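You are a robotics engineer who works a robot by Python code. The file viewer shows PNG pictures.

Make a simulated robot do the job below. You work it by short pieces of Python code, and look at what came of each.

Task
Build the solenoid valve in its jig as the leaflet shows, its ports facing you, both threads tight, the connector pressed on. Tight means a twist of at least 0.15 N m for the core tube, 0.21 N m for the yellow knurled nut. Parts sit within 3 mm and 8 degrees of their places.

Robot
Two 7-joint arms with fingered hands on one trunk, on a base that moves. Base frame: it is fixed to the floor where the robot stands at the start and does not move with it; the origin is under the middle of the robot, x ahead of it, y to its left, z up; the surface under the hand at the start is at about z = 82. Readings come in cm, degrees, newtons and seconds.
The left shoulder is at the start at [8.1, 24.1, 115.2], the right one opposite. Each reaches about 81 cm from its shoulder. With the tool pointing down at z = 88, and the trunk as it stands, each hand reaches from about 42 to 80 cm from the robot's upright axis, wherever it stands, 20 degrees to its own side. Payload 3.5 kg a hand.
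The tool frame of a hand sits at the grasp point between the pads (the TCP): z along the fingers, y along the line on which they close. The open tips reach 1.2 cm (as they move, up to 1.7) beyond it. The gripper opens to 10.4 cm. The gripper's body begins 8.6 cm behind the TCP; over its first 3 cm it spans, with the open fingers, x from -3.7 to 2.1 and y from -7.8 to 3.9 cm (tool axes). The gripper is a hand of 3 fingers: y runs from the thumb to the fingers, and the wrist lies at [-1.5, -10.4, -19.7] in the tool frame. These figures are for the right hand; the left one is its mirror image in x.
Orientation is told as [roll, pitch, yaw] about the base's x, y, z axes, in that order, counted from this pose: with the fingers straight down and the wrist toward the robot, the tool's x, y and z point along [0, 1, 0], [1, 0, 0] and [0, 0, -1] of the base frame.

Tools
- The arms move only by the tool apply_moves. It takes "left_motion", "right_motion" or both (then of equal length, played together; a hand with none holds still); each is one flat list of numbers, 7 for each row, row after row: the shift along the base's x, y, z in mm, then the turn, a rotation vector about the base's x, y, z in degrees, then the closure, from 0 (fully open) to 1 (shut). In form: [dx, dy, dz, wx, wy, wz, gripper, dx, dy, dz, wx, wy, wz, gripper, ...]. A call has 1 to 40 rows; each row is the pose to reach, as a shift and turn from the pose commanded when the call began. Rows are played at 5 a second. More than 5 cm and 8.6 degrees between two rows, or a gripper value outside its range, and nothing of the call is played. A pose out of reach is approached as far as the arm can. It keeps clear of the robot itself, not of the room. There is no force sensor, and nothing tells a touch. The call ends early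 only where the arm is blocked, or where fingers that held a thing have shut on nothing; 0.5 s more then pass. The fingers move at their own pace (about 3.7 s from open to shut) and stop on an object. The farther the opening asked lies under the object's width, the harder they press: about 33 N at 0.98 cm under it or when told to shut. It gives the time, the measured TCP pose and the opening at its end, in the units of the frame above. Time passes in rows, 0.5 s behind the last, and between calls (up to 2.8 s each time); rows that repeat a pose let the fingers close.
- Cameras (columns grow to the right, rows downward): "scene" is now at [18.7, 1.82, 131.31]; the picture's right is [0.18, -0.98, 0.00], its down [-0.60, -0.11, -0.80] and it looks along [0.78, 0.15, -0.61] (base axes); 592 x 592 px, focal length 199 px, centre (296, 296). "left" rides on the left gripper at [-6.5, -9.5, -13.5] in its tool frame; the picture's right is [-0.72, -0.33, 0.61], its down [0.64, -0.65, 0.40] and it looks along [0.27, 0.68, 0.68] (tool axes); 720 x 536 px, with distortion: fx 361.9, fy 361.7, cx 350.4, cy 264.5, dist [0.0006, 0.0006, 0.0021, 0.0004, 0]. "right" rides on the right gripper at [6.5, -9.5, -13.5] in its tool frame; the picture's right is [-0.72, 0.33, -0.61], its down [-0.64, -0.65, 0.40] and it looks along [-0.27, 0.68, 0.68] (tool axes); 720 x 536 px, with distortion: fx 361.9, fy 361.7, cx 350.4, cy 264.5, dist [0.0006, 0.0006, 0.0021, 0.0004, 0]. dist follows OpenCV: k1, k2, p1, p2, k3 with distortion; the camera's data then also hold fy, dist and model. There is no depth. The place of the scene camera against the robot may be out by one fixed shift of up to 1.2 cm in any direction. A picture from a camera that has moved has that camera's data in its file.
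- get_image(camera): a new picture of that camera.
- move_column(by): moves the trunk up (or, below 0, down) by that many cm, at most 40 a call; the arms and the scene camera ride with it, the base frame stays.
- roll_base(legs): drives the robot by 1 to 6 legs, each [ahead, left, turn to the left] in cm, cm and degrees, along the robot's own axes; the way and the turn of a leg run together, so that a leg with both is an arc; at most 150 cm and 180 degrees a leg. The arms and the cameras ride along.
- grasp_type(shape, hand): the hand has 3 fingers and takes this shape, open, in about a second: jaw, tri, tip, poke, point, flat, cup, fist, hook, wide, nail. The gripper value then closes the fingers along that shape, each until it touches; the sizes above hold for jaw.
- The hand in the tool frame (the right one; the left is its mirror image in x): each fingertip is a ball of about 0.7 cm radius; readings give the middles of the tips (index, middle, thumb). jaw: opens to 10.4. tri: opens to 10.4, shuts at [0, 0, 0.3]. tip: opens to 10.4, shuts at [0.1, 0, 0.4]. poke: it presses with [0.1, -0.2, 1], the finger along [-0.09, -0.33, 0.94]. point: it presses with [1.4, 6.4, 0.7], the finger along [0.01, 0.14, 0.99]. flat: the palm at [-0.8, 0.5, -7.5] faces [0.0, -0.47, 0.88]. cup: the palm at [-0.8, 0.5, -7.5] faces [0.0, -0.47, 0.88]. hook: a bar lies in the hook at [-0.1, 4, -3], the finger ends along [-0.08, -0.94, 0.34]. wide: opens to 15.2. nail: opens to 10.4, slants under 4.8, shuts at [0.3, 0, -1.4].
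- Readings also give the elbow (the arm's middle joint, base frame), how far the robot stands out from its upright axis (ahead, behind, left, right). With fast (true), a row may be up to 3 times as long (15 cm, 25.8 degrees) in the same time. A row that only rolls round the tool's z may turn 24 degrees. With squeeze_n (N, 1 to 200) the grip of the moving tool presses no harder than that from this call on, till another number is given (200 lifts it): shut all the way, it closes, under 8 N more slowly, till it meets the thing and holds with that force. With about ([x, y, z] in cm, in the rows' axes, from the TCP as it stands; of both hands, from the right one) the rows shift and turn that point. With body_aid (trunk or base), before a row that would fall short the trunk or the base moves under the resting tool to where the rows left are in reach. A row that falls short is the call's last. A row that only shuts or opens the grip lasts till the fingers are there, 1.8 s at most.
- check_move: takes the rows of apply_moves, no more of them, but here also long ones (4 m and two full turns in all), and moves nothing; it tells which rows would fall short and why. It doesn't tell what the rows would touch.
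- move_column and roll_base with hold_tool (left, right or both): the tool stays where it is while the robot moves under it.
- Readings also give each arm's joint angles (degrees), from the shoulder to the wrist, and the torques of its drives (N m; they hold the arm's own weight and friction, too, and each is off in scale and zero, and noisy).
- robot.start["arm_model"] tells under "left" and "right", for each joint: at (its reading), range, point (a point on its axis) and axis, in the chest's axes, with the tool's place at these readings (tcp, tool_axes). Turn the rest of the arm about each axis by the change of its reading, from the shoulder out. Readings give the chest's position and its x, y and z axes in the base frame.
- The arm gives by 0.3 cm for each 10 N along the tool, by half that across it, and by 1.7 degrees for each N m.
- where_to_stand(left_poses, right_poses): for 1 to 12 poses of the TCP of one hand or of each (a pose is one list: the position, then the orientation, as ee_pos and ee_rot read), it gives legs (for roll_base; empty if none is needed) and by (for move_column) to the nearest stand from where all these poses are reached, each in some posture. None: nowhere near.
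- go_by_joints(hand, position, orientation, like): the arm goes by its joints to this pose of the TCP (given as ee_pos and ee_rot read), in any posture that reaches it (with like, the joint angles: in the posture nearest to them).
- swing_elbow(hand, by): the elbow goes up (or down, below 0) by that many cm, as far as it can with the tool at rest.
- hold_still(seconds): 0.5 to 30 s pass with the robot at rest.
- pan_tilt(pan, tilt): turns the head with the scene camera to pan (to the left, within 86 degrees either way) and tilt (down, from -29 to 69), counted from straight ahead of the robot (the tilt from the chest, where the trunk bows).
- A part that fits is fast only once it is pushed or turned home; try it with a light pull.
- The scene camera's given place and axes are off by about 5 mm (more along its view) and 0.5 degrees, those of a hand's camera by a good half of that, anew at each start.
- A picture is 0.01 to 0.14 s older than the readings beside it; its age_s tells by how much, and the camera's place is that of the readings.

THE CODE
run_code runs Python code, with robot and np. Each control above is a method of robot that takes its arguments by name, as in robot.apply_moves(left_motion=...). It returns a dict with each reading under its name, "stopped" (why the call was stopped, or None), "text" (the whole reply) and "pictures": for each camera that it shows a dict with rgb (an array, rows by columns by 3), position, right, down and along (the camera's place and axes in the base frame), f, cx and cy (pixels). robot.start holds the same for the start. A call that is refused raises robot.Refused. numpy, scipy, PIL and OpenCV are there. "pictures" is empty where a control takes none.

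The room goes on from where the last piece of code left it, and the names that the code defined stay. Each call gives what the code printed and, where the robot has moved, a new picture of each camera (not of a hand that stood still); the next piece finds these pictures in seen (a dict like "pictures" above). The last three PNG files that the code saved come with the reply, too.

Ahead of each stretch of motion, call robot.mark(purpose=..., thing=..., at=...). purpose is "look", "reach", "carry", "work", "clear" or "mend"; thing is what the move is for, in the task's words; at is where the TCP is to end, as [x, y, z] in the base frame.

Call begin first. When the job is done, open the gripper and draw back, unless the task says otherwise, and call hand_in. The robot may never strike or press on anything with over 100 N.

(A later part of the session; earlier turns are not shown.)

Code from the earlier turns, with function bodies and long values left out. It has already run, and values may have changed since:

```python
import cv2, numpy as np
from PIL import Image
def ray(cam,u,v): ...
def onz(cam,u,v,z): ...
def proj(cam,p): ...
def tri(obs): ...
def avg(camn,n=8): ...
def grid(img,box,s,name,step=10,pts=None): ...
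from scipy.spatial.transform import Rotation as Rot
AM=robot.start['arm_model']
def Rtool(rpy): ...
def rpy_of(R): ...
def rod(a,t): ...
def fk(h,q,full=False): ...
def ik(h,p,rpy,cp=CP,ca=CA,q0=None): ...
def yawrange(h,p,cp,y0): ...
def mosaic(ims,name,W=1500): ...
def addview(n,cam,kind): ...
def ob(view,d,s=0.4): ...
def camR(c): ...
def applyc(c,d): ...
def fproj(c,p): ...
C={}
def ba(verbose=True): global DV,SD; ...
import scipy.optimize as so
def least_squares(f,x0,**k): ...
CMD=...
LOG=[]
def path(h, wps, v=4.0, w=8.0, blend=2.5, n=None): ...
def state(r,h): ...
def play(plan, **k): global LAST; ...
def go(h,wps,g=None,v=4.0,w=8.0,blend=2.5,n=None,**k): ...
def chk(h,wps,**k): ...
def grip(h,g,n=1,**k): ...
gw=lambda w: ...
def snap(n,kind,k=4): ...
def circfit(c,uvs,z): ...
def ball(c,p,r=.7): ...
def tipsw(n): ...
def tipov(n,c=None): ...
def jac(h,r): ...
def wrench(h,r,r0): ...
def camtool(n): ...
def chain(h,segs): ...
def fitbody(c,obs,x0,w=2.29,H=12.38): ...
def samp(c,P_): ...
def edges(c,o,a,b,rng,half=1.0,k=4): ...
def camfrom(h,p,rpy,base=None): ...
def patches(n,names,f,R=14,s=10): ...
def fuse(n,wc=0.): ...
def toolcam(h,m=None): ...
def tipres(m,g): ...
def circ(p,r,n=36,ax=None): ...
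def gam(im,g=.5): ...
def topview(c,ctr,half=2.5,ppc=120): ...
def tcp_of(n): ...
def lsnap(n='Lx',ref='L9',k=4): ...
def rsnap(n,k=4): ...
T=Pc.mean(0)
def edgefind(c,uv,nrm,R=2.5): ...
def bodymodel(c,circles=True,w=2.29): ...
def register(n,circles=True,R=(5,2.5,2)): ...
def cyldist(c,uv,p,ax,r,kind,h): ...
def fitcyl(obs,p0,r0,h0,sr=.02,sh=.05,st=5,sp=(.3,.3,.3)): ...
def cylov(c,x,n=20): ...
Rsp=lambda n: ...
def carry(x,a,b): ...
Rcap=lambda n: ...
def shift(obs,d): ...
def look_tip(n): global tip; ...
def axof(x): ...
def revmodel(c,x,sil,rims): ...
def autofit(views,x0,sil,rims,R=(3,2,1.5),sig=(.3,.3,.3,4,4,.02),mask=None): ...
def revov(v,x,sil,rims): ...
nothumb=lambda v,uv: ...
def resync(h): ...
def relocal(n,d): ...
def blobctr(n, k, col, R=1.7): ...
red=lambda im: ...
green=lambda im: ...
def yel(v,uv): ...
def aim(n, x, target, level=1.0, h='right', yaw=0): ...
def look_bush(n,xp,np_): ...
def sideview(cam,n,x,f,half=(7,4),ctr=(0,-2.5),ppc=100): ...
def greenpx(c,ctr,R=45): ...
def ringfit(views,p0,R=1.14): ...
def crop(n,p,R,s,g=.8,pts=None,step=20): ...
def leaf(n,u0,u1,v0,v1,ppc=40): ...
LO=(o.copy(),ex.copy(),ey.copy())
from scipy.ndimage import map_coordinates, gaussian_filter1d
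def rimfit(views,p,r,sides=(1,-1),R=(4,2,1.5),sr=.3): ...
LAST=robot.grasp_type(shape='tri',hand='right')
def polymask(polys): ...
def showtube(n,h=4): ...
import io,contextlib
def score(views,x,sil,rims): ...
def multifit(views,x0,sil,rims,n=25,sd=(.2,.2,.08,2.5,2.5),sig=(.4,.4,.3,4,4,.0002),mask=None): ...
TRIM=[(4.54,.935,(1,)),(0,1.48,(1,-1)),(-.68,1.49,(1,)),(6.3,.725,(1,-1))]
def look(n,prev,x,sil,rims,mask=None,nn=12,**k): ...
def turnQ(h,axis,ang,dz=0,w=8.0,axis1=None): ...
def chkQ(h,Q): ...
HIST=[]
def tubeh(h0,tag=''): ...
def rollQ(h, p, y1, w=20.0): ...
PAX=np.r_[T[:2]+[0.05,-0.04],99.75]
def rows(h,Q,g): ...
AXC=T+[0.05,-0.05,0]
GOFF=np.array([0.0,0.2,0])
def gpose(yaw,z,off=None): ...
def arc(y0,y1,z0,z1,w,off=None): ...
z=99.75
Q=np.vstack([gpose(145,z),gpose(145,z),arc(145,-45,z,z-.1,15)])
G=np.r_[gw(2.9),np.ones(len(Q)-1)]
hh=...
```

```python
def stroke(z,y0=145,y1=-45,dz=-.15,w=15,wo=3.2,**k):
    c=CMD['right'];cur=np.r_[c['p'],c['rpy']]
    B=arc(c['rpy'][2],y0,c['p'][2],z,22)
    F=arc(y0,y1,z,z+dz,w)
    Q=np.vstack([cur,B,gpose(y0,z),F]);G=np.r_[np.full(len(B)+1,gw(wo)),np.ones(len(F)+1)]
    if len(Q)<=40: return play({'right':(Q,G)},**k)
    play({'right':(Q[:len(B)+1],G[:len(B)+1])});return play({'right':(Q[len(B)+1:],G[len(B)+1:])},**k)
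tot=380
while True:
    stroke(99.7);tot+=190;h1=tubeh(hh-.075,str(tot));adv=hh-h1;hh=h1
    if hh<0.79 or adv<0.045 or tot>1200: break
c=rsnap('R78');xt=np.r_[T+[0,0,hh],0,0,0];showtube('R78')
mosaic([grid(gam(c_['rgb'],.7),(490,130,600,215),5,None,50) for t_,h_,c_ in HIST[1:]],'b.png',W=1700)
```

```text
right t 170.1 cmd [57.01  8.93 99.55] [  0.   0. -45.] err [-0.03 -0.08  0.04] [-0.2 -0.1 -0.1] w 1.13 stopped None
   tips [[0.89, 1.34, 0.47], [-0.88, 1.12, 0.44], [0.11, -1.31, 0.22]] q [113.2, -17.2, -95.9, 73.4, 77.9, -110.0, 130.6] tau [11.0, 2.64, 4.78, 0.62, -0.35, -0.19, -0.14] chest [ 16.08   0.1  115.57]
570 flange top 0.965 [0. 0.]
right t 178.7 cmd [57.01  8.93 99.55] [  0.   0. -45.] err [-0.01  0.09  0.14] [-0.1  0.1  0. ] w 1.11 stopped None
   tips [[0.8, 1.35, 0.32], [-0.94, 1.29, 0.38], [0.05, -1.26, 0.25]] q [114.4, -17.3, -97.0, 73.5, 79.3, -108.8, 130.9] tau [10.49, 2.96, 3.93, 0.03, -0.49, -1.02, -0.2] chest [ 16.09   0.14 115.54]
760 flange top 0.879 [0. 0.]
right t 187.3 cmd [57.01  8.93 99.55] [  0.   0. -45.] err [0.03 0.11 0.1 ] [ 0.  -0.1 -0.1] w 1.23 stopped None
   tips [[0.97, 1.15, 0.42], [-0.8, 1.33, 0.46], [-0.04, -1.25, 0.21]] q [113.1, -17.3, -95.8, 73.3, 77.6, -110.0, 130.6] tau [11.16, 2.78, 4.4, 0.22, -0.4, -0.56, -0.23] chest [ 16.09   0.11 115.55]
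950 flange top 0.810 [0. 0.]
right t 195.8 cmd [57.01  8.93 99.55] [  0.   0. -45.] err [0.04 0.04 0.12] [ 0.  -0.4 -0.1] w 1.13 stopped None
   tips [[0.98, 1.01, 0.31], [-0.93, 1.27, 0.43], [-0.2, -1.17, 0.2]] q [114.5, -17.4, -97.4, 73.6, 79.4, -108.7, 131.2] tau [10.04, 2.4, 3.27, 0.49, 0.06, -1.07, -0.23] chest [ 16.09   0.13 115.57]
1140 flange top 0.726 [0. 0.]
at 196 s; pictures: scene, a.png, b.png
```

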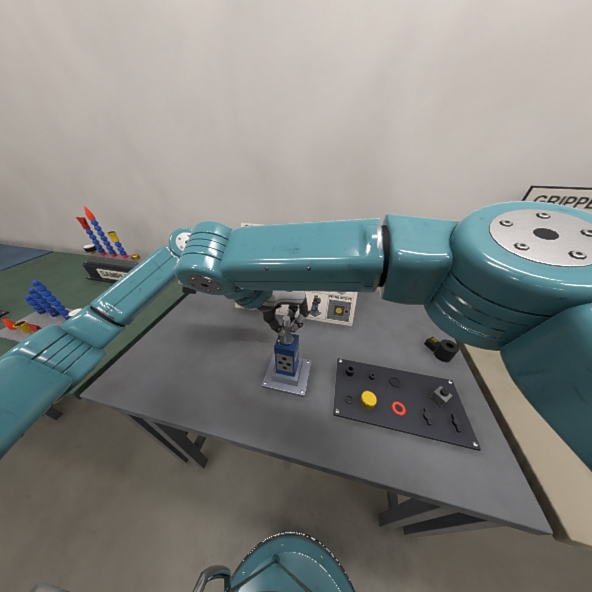

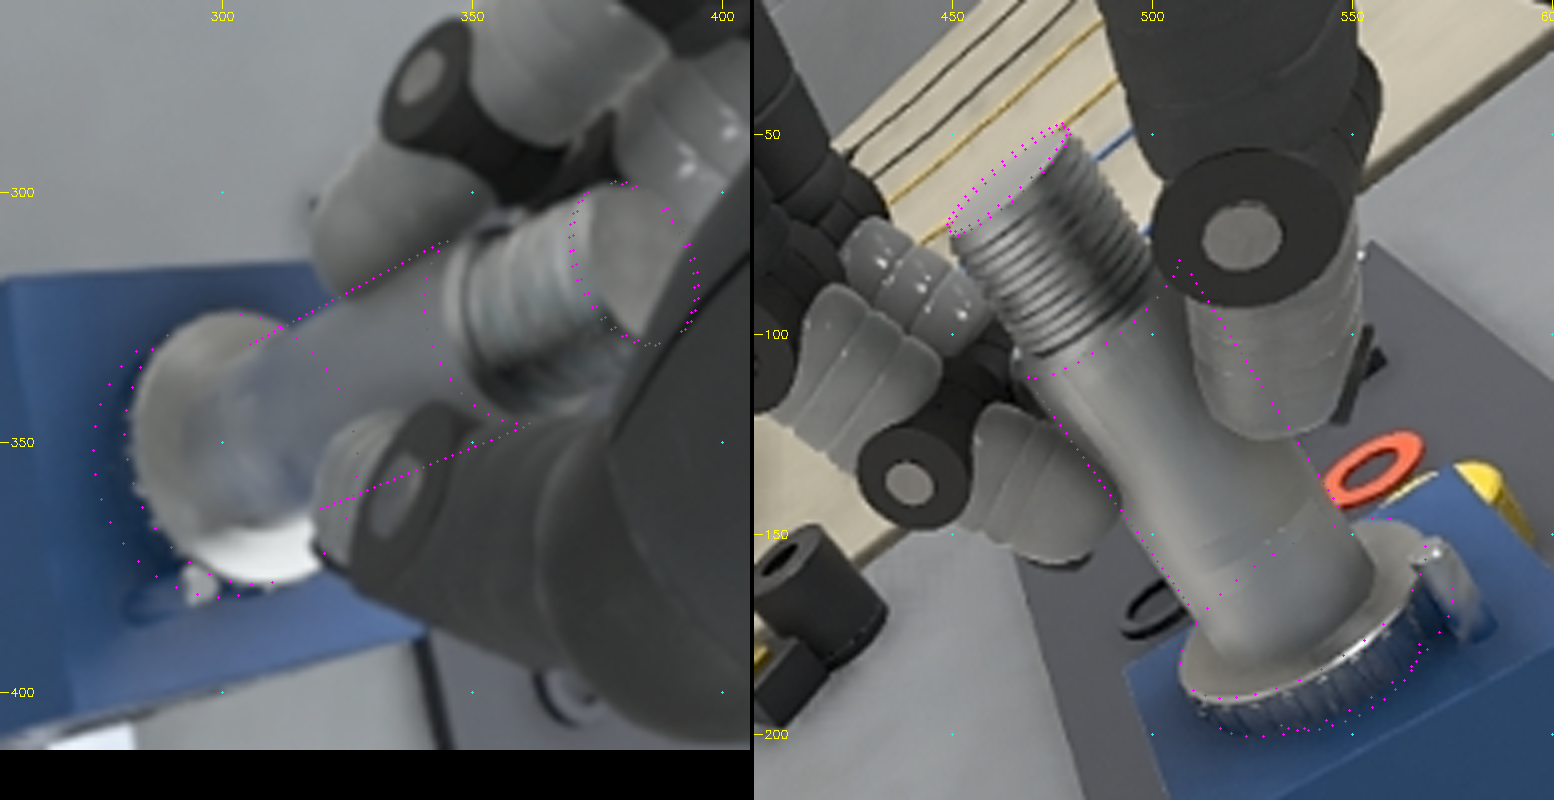

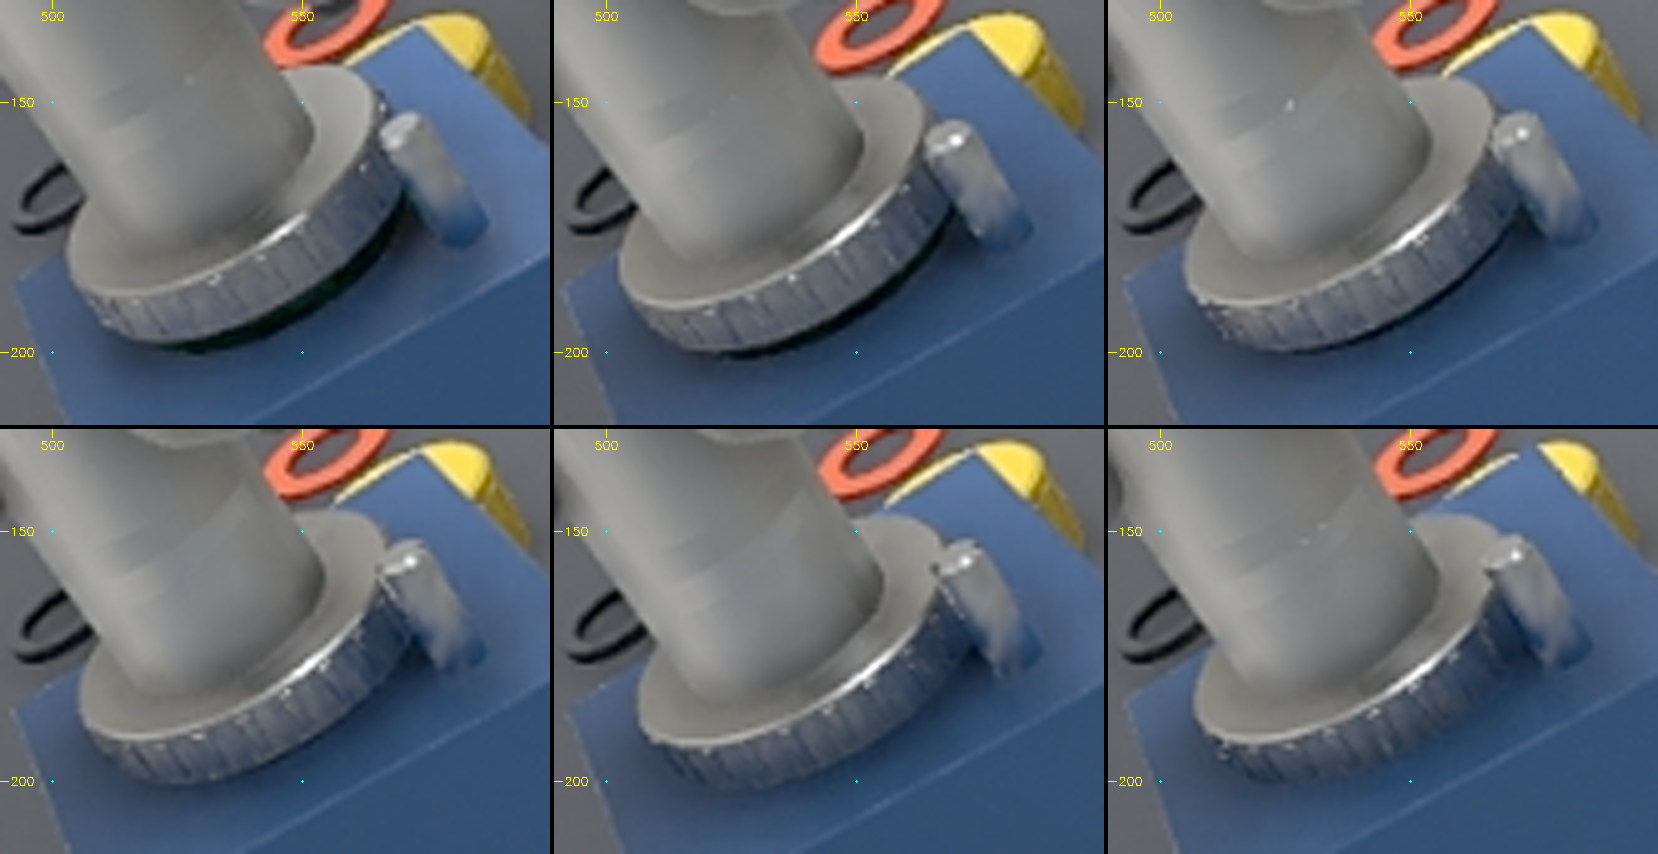

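```python
def taus(h='right',n=12):
    out=[]
    for i in range(n):
        r=robot.get_image(camera='scene');out.append(r.get(h+'_joint torques'))
    return out,r
o_,r=taus(n=4);print(o_,list(r))
def unwrap(c,r,h0,h1,a0,a1,ctr=None,ppd=6,ppc=150):
    ctr=T if ctr is None else ctr
    a=np.radians(np.arange(a0,a1,1/ppd));h=np.arange(h1,h0,-1/ppc)
    Pw=ctr+np.stack(np.broadcast_arrays(r*np.cos(a)[None],r*np.sin(a)[None],h[:,None]),-1);im=samp(c,Pw).astype(np.float32).mean(2)
    im=np.clip(128+5*(im-cv2.GaussianBlur(im,(0,0),25)),0,255).astype(np.uint8);im=np.dstack([im]*3).copy()
    for k in range(int(np.ceil(a0/10))*10,int(a1),10): cv2.putText(im,str(k),(int((k-a0)*ppd)-10,20),0,.4,(255,255,0),1);cv2.line(im,(int((k-a0)*ppd),0),(int((k-a0)*ppd),8),(255,255,0))
    return im
mosaic([np.vstack([unwrap(c_,.935,h_+.6,h_+2.2,15,165,ppd=5),unwrap(c_,1.5,h_-.7,h_+.1,15,165,ppd=5)]) for t_,h_,c_ in HIST[1:]],'a.png',W=1520)
```

```text
[None, None, None, None] ['stopped', 'text', 'taken', 'pictures']
at 196 s; pictures: a.png
```

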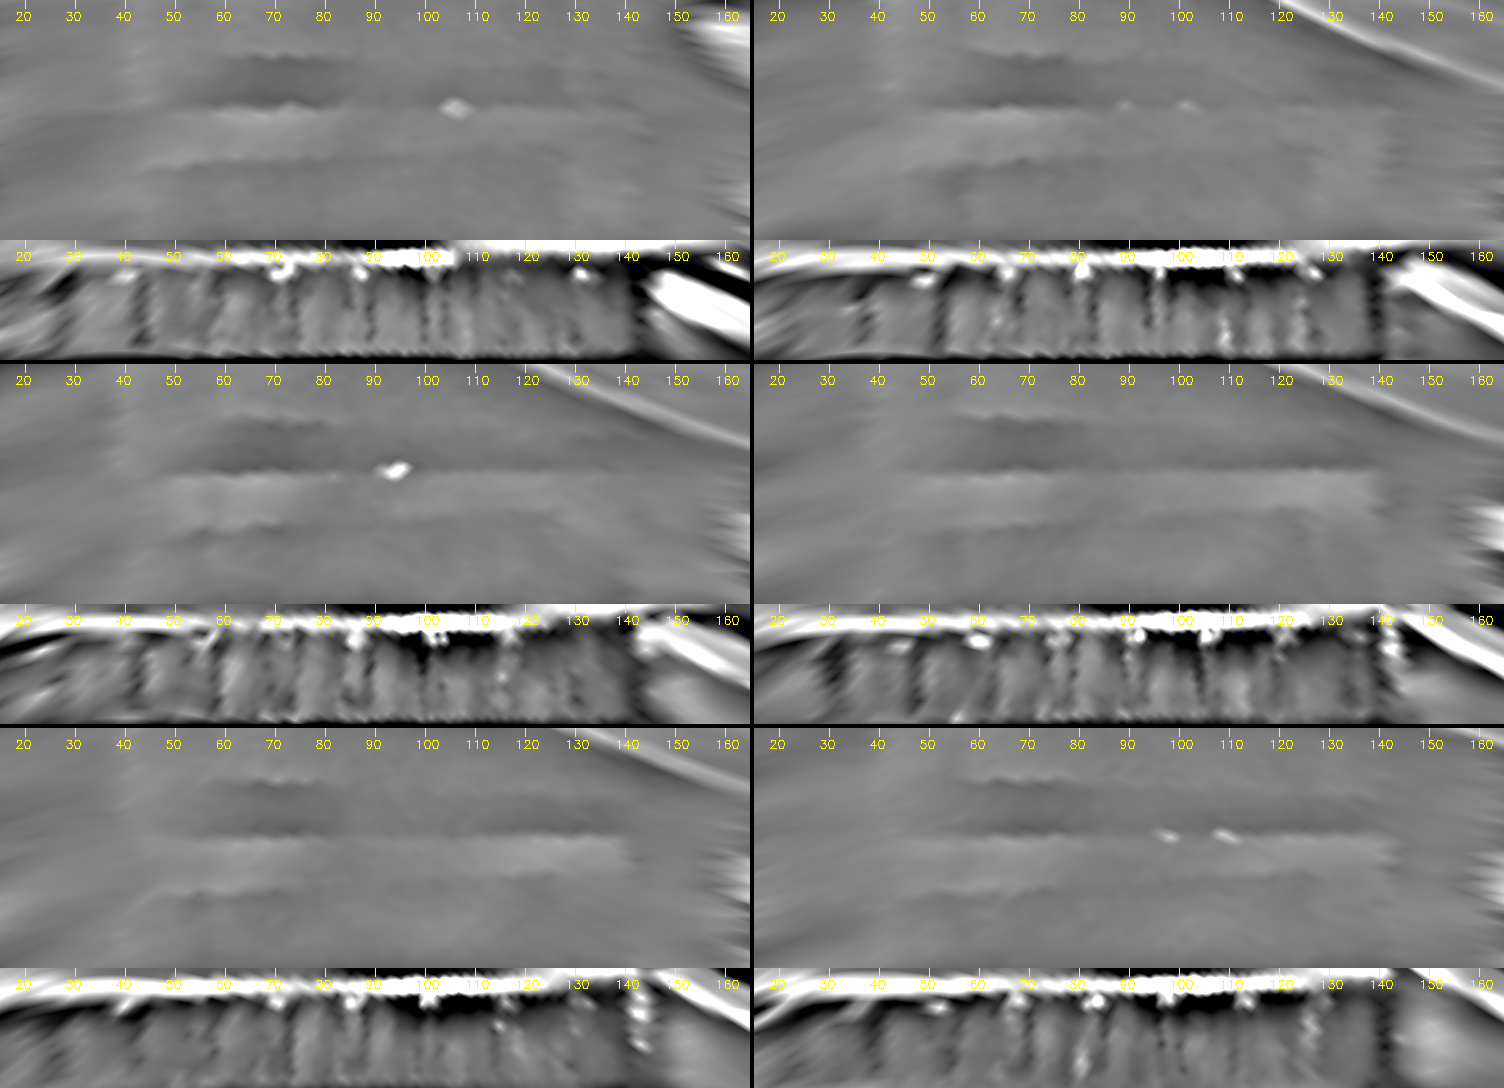

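```python
def scenepts(c):
    g=cv2.cvtColor(c['rgb'],cv2.COLOR_RGB2GRAY);m=np.full(g.shape,255,np.uint8)
    cv2.fillPoly(m,[np.array([(290,290),(330,240),(370,205),(450,165),(720,215),(720,536),(560,536),(495,385),(400,445),(290,420),(265,350)],np.int32)],0)
    im=c['rgb'].astype(float);bl=((im[...,2]>im[...,0]*1.3)&(im[...,2]>im[...,1]*1.12))|((im[...,1]>im[...,0]*1.3))
    m[cv2.dilate(bl.astype(np.uint8),np.ones((15,15),np.uint8))>0]=0
    pl,Rl=CMD['left']['p'],Rtool(CMD['left']['rpy'])
    box=np.array([pl+Rl@np.array([a,b,d]) for a in(-3.5,3.5) for b,d in((-6,1.5),(6,1.5),(7,-6),(-14,-16),(-2,-20))])
    if ((box-c['position'])@c['along']>1).all(): cv2.fillConvexPoly(m,cv2.convexHull(np.clip(fproj({k:v for k,v in c.items() if k!='dist'},box),-3000,3000).astype(np.int32)),0)
    uv=cv2.goodFeaturesToTrack(g,300,.01,7,mask=m,blockSize=7)[:,0];P=[];nl=np.cross(LO[1],LO[2])
    for u,v in uv:
        o_,d=ray(c,u,v);t=(LO[0]-o_)@nl/(d@nl);q=o_+d*t
        if t>0 and 82.3<q[2]<112 and -9.5<q[1]<34.5: P.append(q);continue
        q=o_+d*(82.8-o_[2])/d[2] if d[2]<-.05 else o_+d*150
        if q[0]<45: q=o_+d*100/np.linalg.norm(d)
        if abs(q[0]-T[0])<4 and abs(q[1]-T[1])<4: q=onz(c,u,v,84)
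        P.append(q)
    return uv,np.array(P)
def springback(a,b,f=None):
    ca,cb=C[a],C[b];uv,P=scenepts(ca)
    def pre(c):
        g=np.log(cv2.cvtColor(c['rgb'],cv2.COLOR_RGB2GRAY).astype(np.float32)+12);g=cv2.GaussianBlur(g,(0,0),.8)-cv2.GaussianBlur(g,(0,0),4);return np.clip(128+g*220,0,255).astype(np.uint8)
    u2,st,er=cv2.calcOpticalFlowPyrLK(pre(ca),pre(cb),uv,None,winSize=(15,15),maxLevel=1,criteria=(3,60,1e-4));ok=st[:,0]>0
    p_,R_=tcp_of(a);base=fproj(ca,P[ok])
    def f_(e):
        D=Rot.from_rotvec(np.radians(e[3:]));return np.r_[(fproj(ca,p_+D.inv().apply(P[ok]-p_-e[:3]))-base-(u2-uv)[ok]).ravel()/.08,e[:3]/.3]
    o=so.least_squares(f_,np.zeros(6));o=so.least_squares(f_,o.x,loss='cauchy');sd=np.sqrt(np.diag(np.linalg.inv(o.jac.T@o.jac)))
    print('spring-back cm',np.round(o.x[:3],3).tolist(),'deg',np.round(o.x[3:],3).tolist(),'+-%.3f'%sd[5],'n',ok.sum(),'med px %.3f'%(np.median(abs(o.fun))*.08),'=> twist %.3f Nm cw'%(-o.x[5]/1.7))
    if f:
        im=cv2.resize(ca['rgb'],None,fx=2,fy=2)
        for a_,b_ in zip(uv[ok],u2[ok]): cv2.line(im,tuple((a_*2).astype(int)),tuple((a_*2+(b_-a_)*30).astype(int)),(255,0,255),1);cv2.circle(im,tuple((a_*2).astype(int)),2,(0,255,0),-1)
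        Image.fromarray(im).save(f)
    return o.x
rsnap('Ra');ra=LAST
grip('right',gw(3.2));rsnap('Rb');rb=LAST
springback('Ra','Rb','a.png');print(wrench('right',ra,rb));hh=tubeh(hh,'1140 free')
```

```text
right t 197.2 cmd [57.01  8.93 99.55] [  0.   0. -45.] err [-0.08 -0.01  0.05] [ 0.  -0.4  0.1] w 3.29 stopped None
   tips [[0.92, 2.27, 0.35], [-0.85, 2.36, 0.39], [-0.07, -2.43, 0.25]] q [114.4, -17.3, -97.5, 73.6, 79.4, -108.5, 131.0] tau [11.06, 2.91, 4.53, 0.49, -0.48, -0.21, -0.28] chest [ 16.08   0.09 115.57]
spring-back cm [-0.02, -0.028, -0.104] deg [0.023, 0.269, 0.181] +-0.003 n 207 med px 0.103 => twist -0.106 Nm cw
('hand exerts', array([-0.58,  1.72, -2.28, -1.14,  0.15, -0.78]), 'force only', array([-1.97, -3.82, -1.53]))
1140 free flange top 0.740 [0. 0.]
at 197 s; pictures: scene, right, a.png
```

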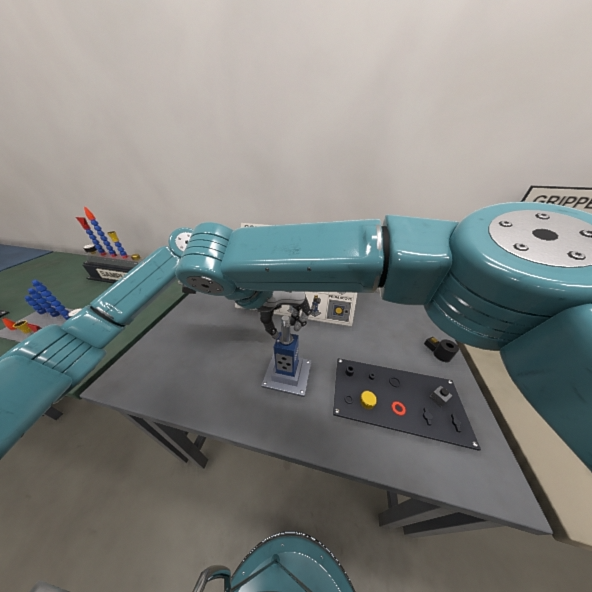

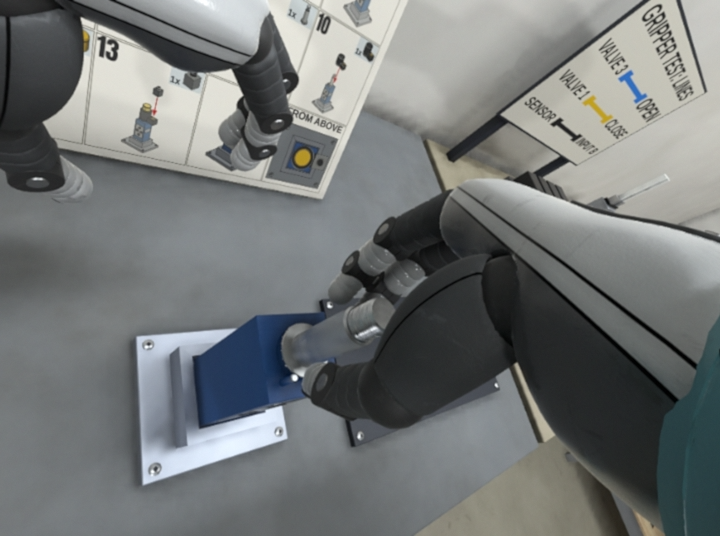

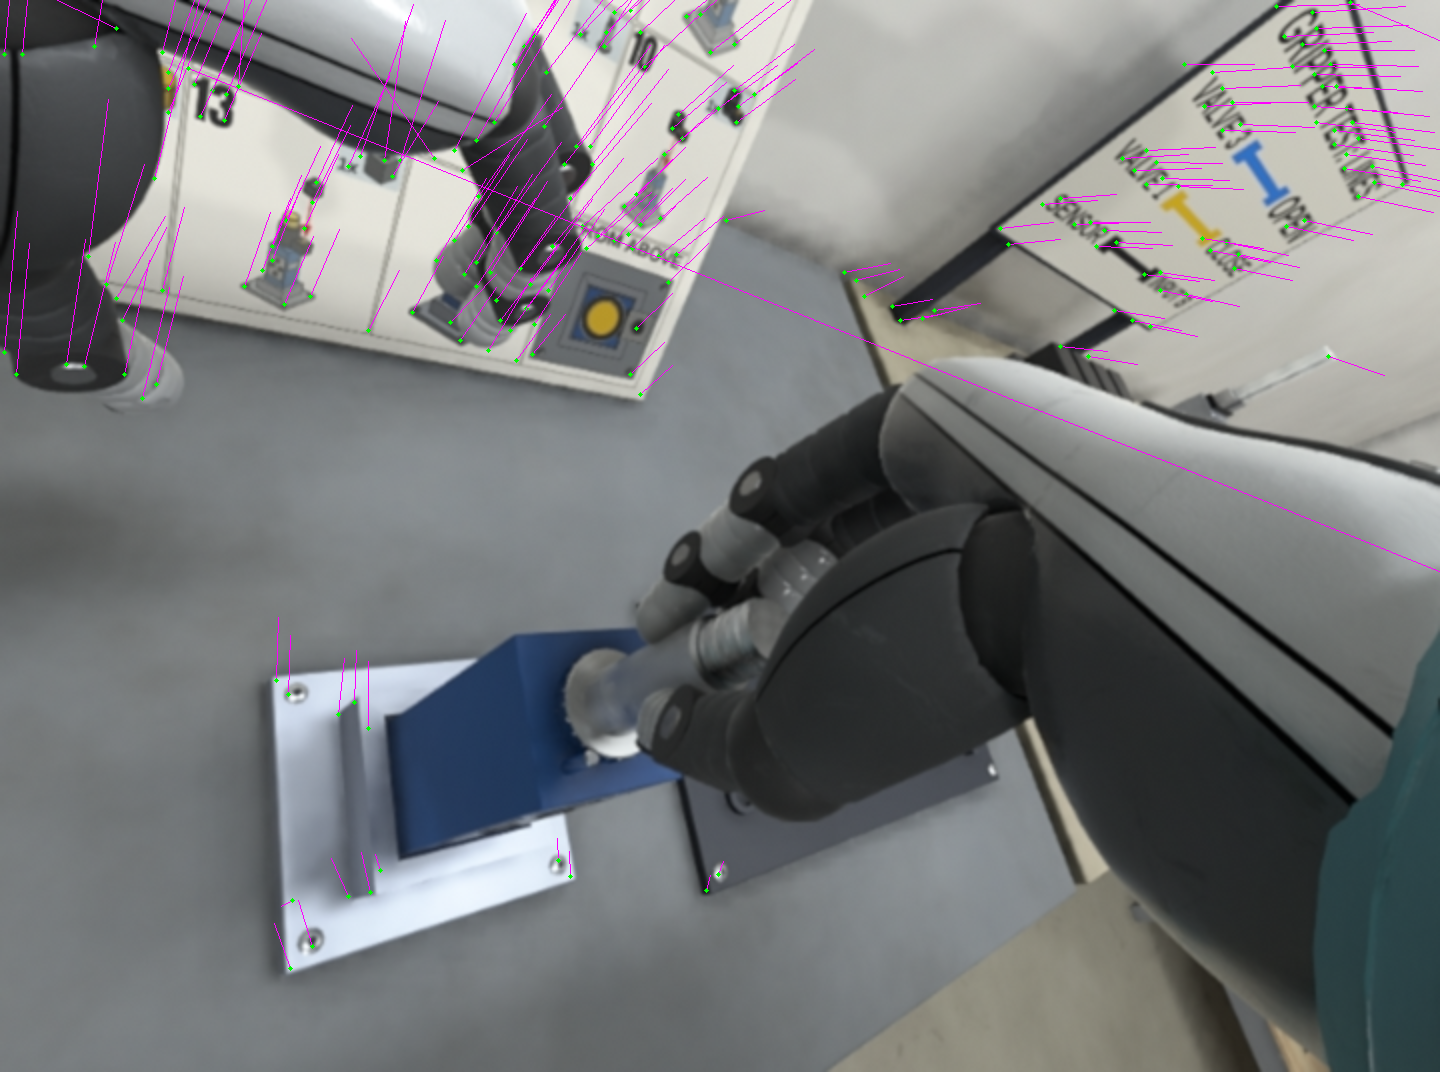

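```python
def ribphase(c,h,r=1.5,N=24,a0=40,a1=130,h0=-.55,h1=-.12,ctr=None):
    ctr=T if ctr is None else ctr
    a=np.radians(np.arange(a0-8,a1+8,.5));hs=np.arange(h+h0,h+h1,.03)
    Pw=ctr+np.stack(np.broadcast_arrays(r*np.cos(a)[None],r*np.sin(a)[None],hs[:,None]),-1);s=np.log(samp(c,Pw).astype(float).mean(2)+10).mean(0)
    s=(s-gaussian_filter1d(s,360/N))*np.hanning(len(s));z=(s*np.exp(1j*N*a)).sum();return np.degrees(np.angle(z))/N%(360/N),abs(z)
print([(t_,np.round(ribphase(c_,h_),2).tolist()) for t_,h_,c_ in HIST])
z=99.65
B=arc(-45,140,99.55,z,22);F=arc(140,87.5,z,z-.06,10)
play({'right':(np.vstack([B,gpose(140,z),F]),np.r_[np.full(len(B),gw(3.2)),np.ones(len(F)+1)])})
hh=tubeh(hh,'+52');print(ribphase(C['Lx'],hh))
```

```text
[('190', [2.54, 0.19]), ('190 free', [1.38, 0.5]), ('380', [8.14, 0.19]), ('570', [0.28, 1.5]), ('760', [4.79, 1.31]), ('950', [14.73, 1.09]), ('1140', [9.29, 0.66]), ('1140 free', [12.11, 1.32])]
right t 203.1 cmd [57.14  8.59 99.59] [ 0.   0.  87.5] err [-0.   -0.01 -0.01] [ 0.  -0.3  0.2] w 1.1 stopped None
   tips [[0.91, 1.26, 0.26], [-0.77, 1.31, 0.39], [-0.49, -1.07, 0.23]] q [107.9, 12.8, -92.8, 87.3, 107.9, -53.3, -16.8] tau [12.78, 0.23, 5.77, 1.84, 0.52, 0.48, 0.1] chest [ 16.12   0.09 115.56]
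+52 flange top 0.658 [ 0. -0.]
(5.1772860355602, 0.9677416546575588)
at 203 s; pictures: scene, right
```

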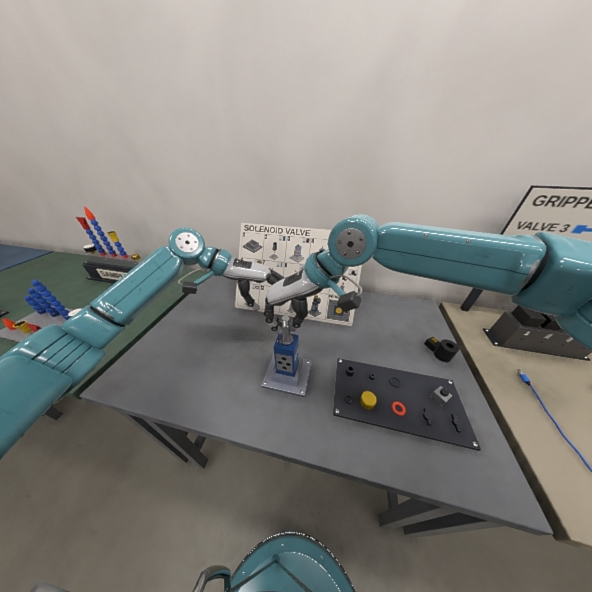

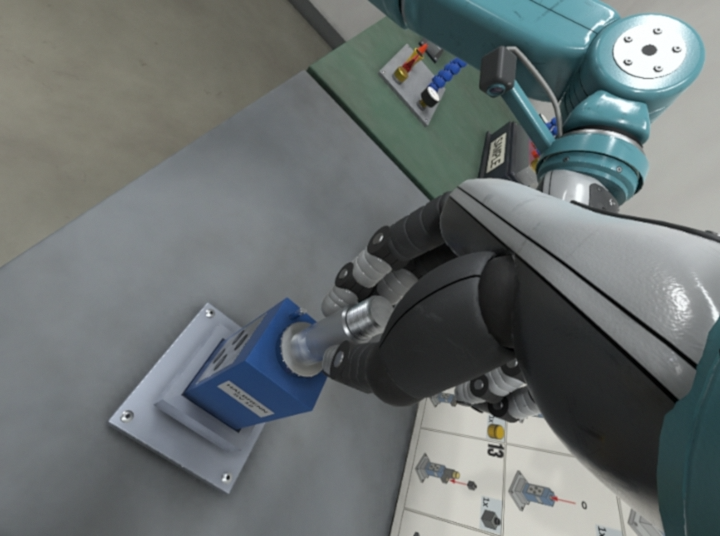

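```python
def tauavg(h='right',n=5):
    global LAST
    a=[LAST[h+'_joint torques']]
    for i in range(n): LAST=robot.hold_still(seconds=.5);a.append(LAST[h+'_joint torques'])
    a=np.array(a);print('tau',a.mean(0),'sd',a.std(0,ddof=1),'j7',a[:,6]);r={k:v for k,v in LAST.items() if k!='pictures'};r[h+'_joint torques']=a.mean(0);return r
play({'right':(np.array([gpose(81.5,99.57),gpose(75.5,99.55)]),None)})
hh=tubeh(.69,'+64');print(ribphase(C['Lx'],hh))
ra=tauavg(n=3)
mosaic([np.vstack([unwrap(c_,1.5,.0,.8,15,165,ppd=8)]) for t_,h_,c_ in HIST[-4:]],'a.png',W=1220)
```

```text
right t 204.0 cmd [57.1   8.59 99.55] [ 0.   0.  75.5] err [ 0.08 -0.17  0.25] [-0.2 -0.1  0. ] w 1.03 stopped None
   tips [[1.03, 1.45, 0.37], [-0.92, 0.79, 0.14], [-0.24, -0.95, 0.19]] q [113.0, 13.7, -98.4, 93.2, 100.5, -47.2, 3.1] tau [11.55, 0.27, 5.6, 1.4, 0.58, 0.89, 0.18] chest [ 16.24  -0.11 115.36]
+64 flange top 0.667 [ 0. -0.]
(0.14866386634219989, 0.983679571742195)
tau [11.5  -0.07  5.81  1.6   0.64  0.91  0.1 ] sd [0.11 0.23 0.21 0.22 0.05 0.05 0.06] j7 [0.18 0.06 0.08 0.06]
at 206 s; pictures: scene, right, a.png
```

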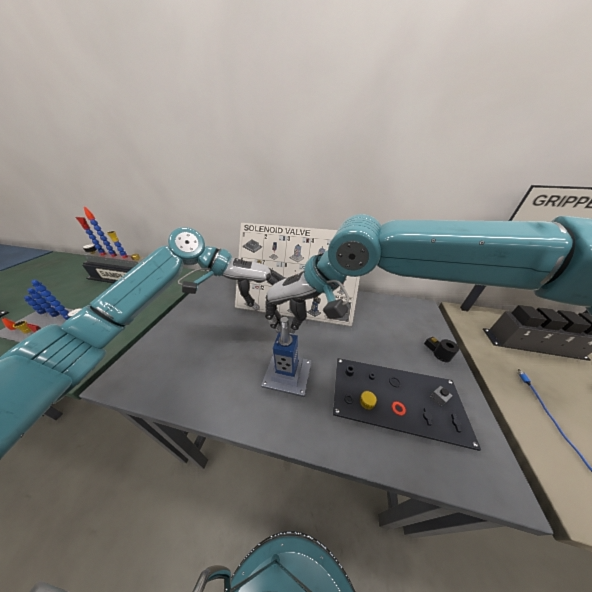

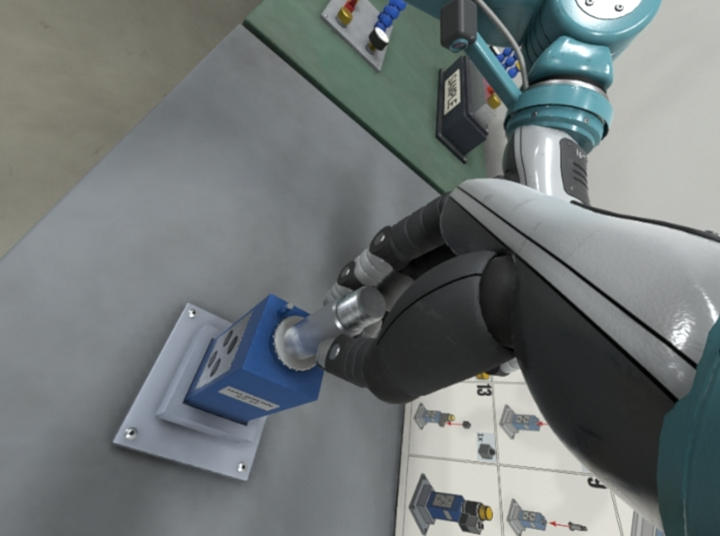

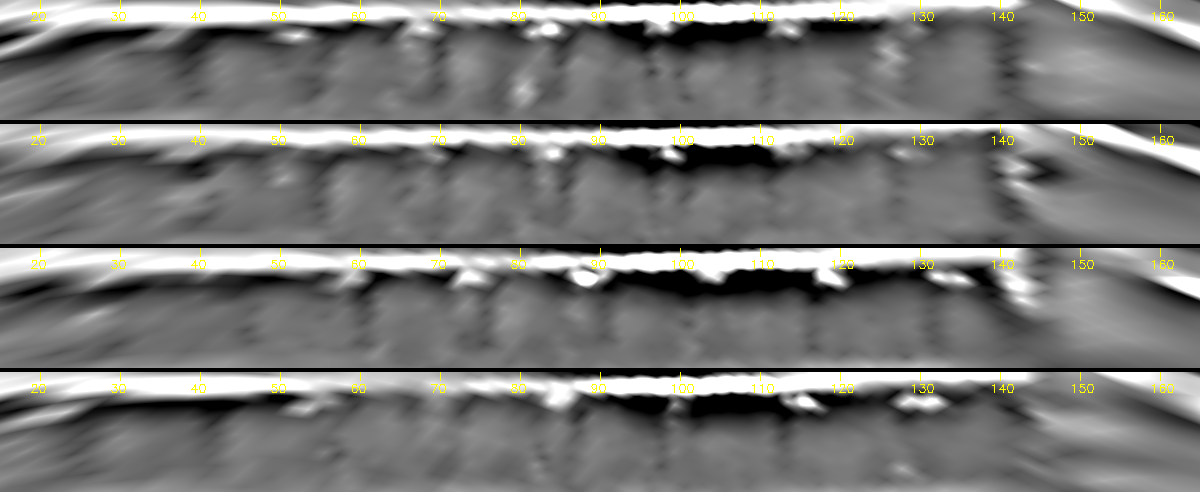

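```python
def greg(h,r):
    m=AM[h];q=np.array(r[h+'_joint angles'],float);ca=np.array(r['chest axes']).T;up=ca.T@np.array([0,0,1.]);R=np.eye(3);t=np.zeros(3);ax=[];pt=[];Rs=[]
    for i in range(7):
        a=np.array(m['axis'][i]);a=a/np.linalg.norm(a);p=np.array(m['point'][i]);pt.append((R@p+t)/100);ax.append(R@a)
        Ri=rod(a,np.radians(q[i]-m['at'][i]));t=R@(p-Ri@p)+t;R=R@Ri;Rs.append(R)
    Y=np.zeros((7,28))
    for i in range(7):
        n=np.cross(up,ax[i])
        for j in range(i,7): Y[i,4*j]=9.81*n@(pt[j]-pt[i]);Y[i,4*j+1:4*j+4]=9.81*n@Rs[j]
    return Y
free=[r for h,p,o,r in LOG if h=='right' and (r['time']<137 or abs(r['time']-156.5)<.2 or abs(r['time']-197.2)<.2)]
held=[r for h,p,o,r in LOG if h=='right' and 140<r['time']<145.5]
def fitgrav(free,held):
    D=free+held;Ys=np.array([greg('right',r) for r in D]);Ts=np.array([r['right_joint torques'] for r in D]);Js=np.array([jac('right',r)[2]*(i>=len(free)) for i,r in enumerate(D)])
    sg=np.array([.25,.25,.2,.2,.05,.05,.05])
    f=lambda x:np.r_[(((Ys@x[:28]+Js*x[42])*(1+x[28:35])+x[35:42]-Ts)/sg).ravel(),x[:28]/3,x[28:35]/.04,x[35:42]/.5,(x[42]-.8)/.6]
    o=so.least_squares(f,np.zeros(43));o=so.least_squares(f,o.x,loss='soft_l1');e=o.fun[:Ts.size].reshape(Ts.shape)*sg
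    print('resid',1.48*np.median(abs(e),0),'scale',o.x[28:35],'zero',o.x[35:42],'tube N',o.x[42]);return o.x
GP=fitgrav(free,held)
def load(r,r0=None,sm=.06,h='right'):
    d=np.array(r[h+'_joint torques'])-((greg(h,r)@GP[:28])*(1+GP[28:35])+GP[35:42] if r0 is None else np.array(r0[h+'_joint torques']))
    sg=np.array([.2,.2,.15,.15,.04,.04,.035]);A=np.vstack([jac(h,r).T/sg[:,None],np.eye(6)[3:5]/sm]);w=np.linalg.lstsq(A,np.r_[d/sg,0,0],rcond=None)[0]
    print('dtau',d,'hand exerts',np.round(w,3).tolist(),'sd',np.sqrt(np.diag(np.linalg.inv(A.T@A))));return w
for h,p,o,r in LOG[-13:]: print(r['time'],end=' ');load(r)
load(ra);load(ra,sm=.2)
```

```text
resid [0.33 0.42 0.3  0.3  0.11 0.09 0.06] scale [-0.02  0.02  0.   -0.02  0.03 -0.   -0.  ] zero [ 0.19  0.63 -0.45  1.44  0.17  0.06 -0.24] tube N 1.574193560556196
145.2 dtau [ 0.61 -0.28  0.18 -0.55  0.19 -0.07 -0.01] hand exerts [0.149, -0.146, 1.429, -0.001, 0.042, 0.037] sd [0.36 0.29 0.34 0.05 0.06 0.05]
146.1 dtau [-0.88 -0.12 -0.53  0.3  -0.13  0.17 -0.04] hand exerts [-0.147, 0.81, -2.219, 0.025, -0.002, -0.016] sd [0.36 0.29 0.34 0.05 0.06 0.05]
149.4 dtau [-0.36 -0.21 -1.05 -0.97 -0.37 -0.56 -0.07] hand exerts [3.474, 0.705, -2.571, -0.105, -0.086, -0.098] sd [0.36 0.44 0.43 0.05 0.05 0.05]
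152.4 dtau [-1.04 -0.   -0.54 -0.37  0.21 -0.3   0.04] hand exerts [-0.261, -1.317, -1.801, -0.049, -0.001, -0.163] sd [0.3  0.35 0.39 0.06 0.05 0.06]
156.5 dtau [ 0.12  0.25 -0.24  0.12 -0.03  0.09  0.04] hand exerts [0.127, 0.067, -0.16, 0.004, -0.013, -0.062] sd [0.34 0.28 0.35 0.05 0.06 0.05]
161.6 dtau [ 0.53  0.78 -0.16 -0.97 -0.53 -0.5   0.13] hand exerts [1.735, -1.317, 1.715, -0.064, -0.024, -0.129] sd [0.29 0.33 0.39 0.06 0.05 0.05]
170.1 dtau [0.08 0.14 0.55 0.24 0.18 0.01 0.06] hand exerts [-1.014, 0.305, 0.897, 0.051, 0.032, -0.086] sd [0.29 0.33 0.39 0.06 0.05 0.05]
178.7 dtau [-0.42  0.29 -0.26 -0.24  0.04 -0.82 -0.  ] hand exerts [-0.907, -2.778, 0.791, -0.072, -0.053, -0.099] sd [0.29 0.33 0.39 0.06 0.05 0.05]
187.3 dtau [ 0.25  0.29  0.16 -0.17  0.13 -0.36 -0.03] hand exerts [-0.88, -1.195, 1.287, 0.006, 0.041, -0.04] sd [0.29 0.33 0.39 0.06 0.05 0.05]
195.8 dtau [-0.86 -0.28 -0.9   0.24  0.59 -0.87 -0.03] hand exerts [-2.64, -3.312, -1.118, -0.077, -0.061, -0.158] sd [0.29 0.33 0.39 0.06 0.05 0.05]
197.2 dtau [ 0.14  0.25  0.35  0.24  0.05 -0.01 -0.08] hand exerts [-0.458, -0.208, 0.797, 0.042, 0.027, 0.098] sd [0.29 0.33 0.39 0.06 0.05 0.05]
203.1 dtau [ 0.41 -0.88  0.05  1.03  0.45 -0.2   0.3 ] hand exerts [-3.035, -0.275, 0.791, -0.069, -0.079, -0.266] sd [0.3  0.34 0.34 0.05 0.05 0.06]
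204.0 dtau [-0.6  -1.11 -0.06  1.01  0.64  0.17  0.38] hand exerts [-2.851, 1.712, -0.834, 0.025, 0.008, -0.322] sd [0.3  0.35 0.35 0.05 0.05 0.06]
dtau [-0.65 -1.45  0.15  1.21  0.7   0.19  0.29] hand exerts [-3.223, 1.838, -0.623, 0.015, 0.011, -0.196] sd [0.3  0.35 0.35 0.05 0.05 0.06]
dtau [-0.65 -1.45  0.15  1.21  0.7   0.19  0.29] hand exerts [-3.17, 1.704, -0.655, 0.05, 0.028, -0.178] sd [0.55 0.58 0.36 0.12 0.12 0.09]
at 206 s; pictures: none, as the robot has not moved
```

```python
rsnap('Ra')
grip('right',gw(2.9));rsnap('Rb')
sb1=springback('Ra','Rb','a.png');rb=tauavg(n=2);load(ra,rb);load(rb)
hh=tubeh(.69,'+64 free');print(ribphase(C['Lx'],hh))
mosaic([np.vstack([unwrap(c_,1.5,.0,.8,15,165,ppd=8)]) for t_,h_,c_ in HIST[-3:]],'b.png',W=1220)
EV=[(ra,rb,sb1)]
```

```text
right t 207.1 cmd [57.1   8.59 99.55] [ 0.   0.  75.5] err [-0.03 -0.04  0.12] [-0.1 -0.1  0. ] w 3.03 stopped None
   tips [[0.82, 2.09, 0.42], [-0.94, 2.22, 0.42], [-0.01, -2.26, 0.26]] q [113.1, 13.6, -98.4, 93.3, 100.3, -47.1, 3.5] tau [11.71, 1.31, 5.85, 0.05, -0.01, 0.7, -0.21] chest [ 16.2   -0.08 115.36]
spring-back cm [-0.148, 0.118, -0.001] deg [-0.071, 0.13, 0.06] +-0.005 n 61 med px 0.060 => twist -0.035 Nm cw
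tau [11.9   1.15  5.66  0.16 -0.03  0.72 -0.21] sd [0.23 0.18 0.18 0.11 0.05 0.02 0.02] j7 [-0.21 -0.22 -0.19]
dtau [-0.4  -1.22  0.15  1.44  0.67  0.18  0.3 ] hand exerts [-3.407, 1.511, -0.284, 0.026, -0.022, -0.214] sd [0.3  0.35 0.35 0.05 0.05 0.06]
dtau [-0.24 -0.25 -0.   -0.22  0.03  0.   -0.01] hand exerts [0.173, 0.335, -0.333, -0.012, 0.033, 0.018] sd [0.3  0.35 0.35 0.05 0.05 0.06]
+64 free flange top 0.676 [ 0. -0.]
(1.6891744678336515, 1.582714975319304)
at 208 s; pictures: scene, right, a.png, b.png
```

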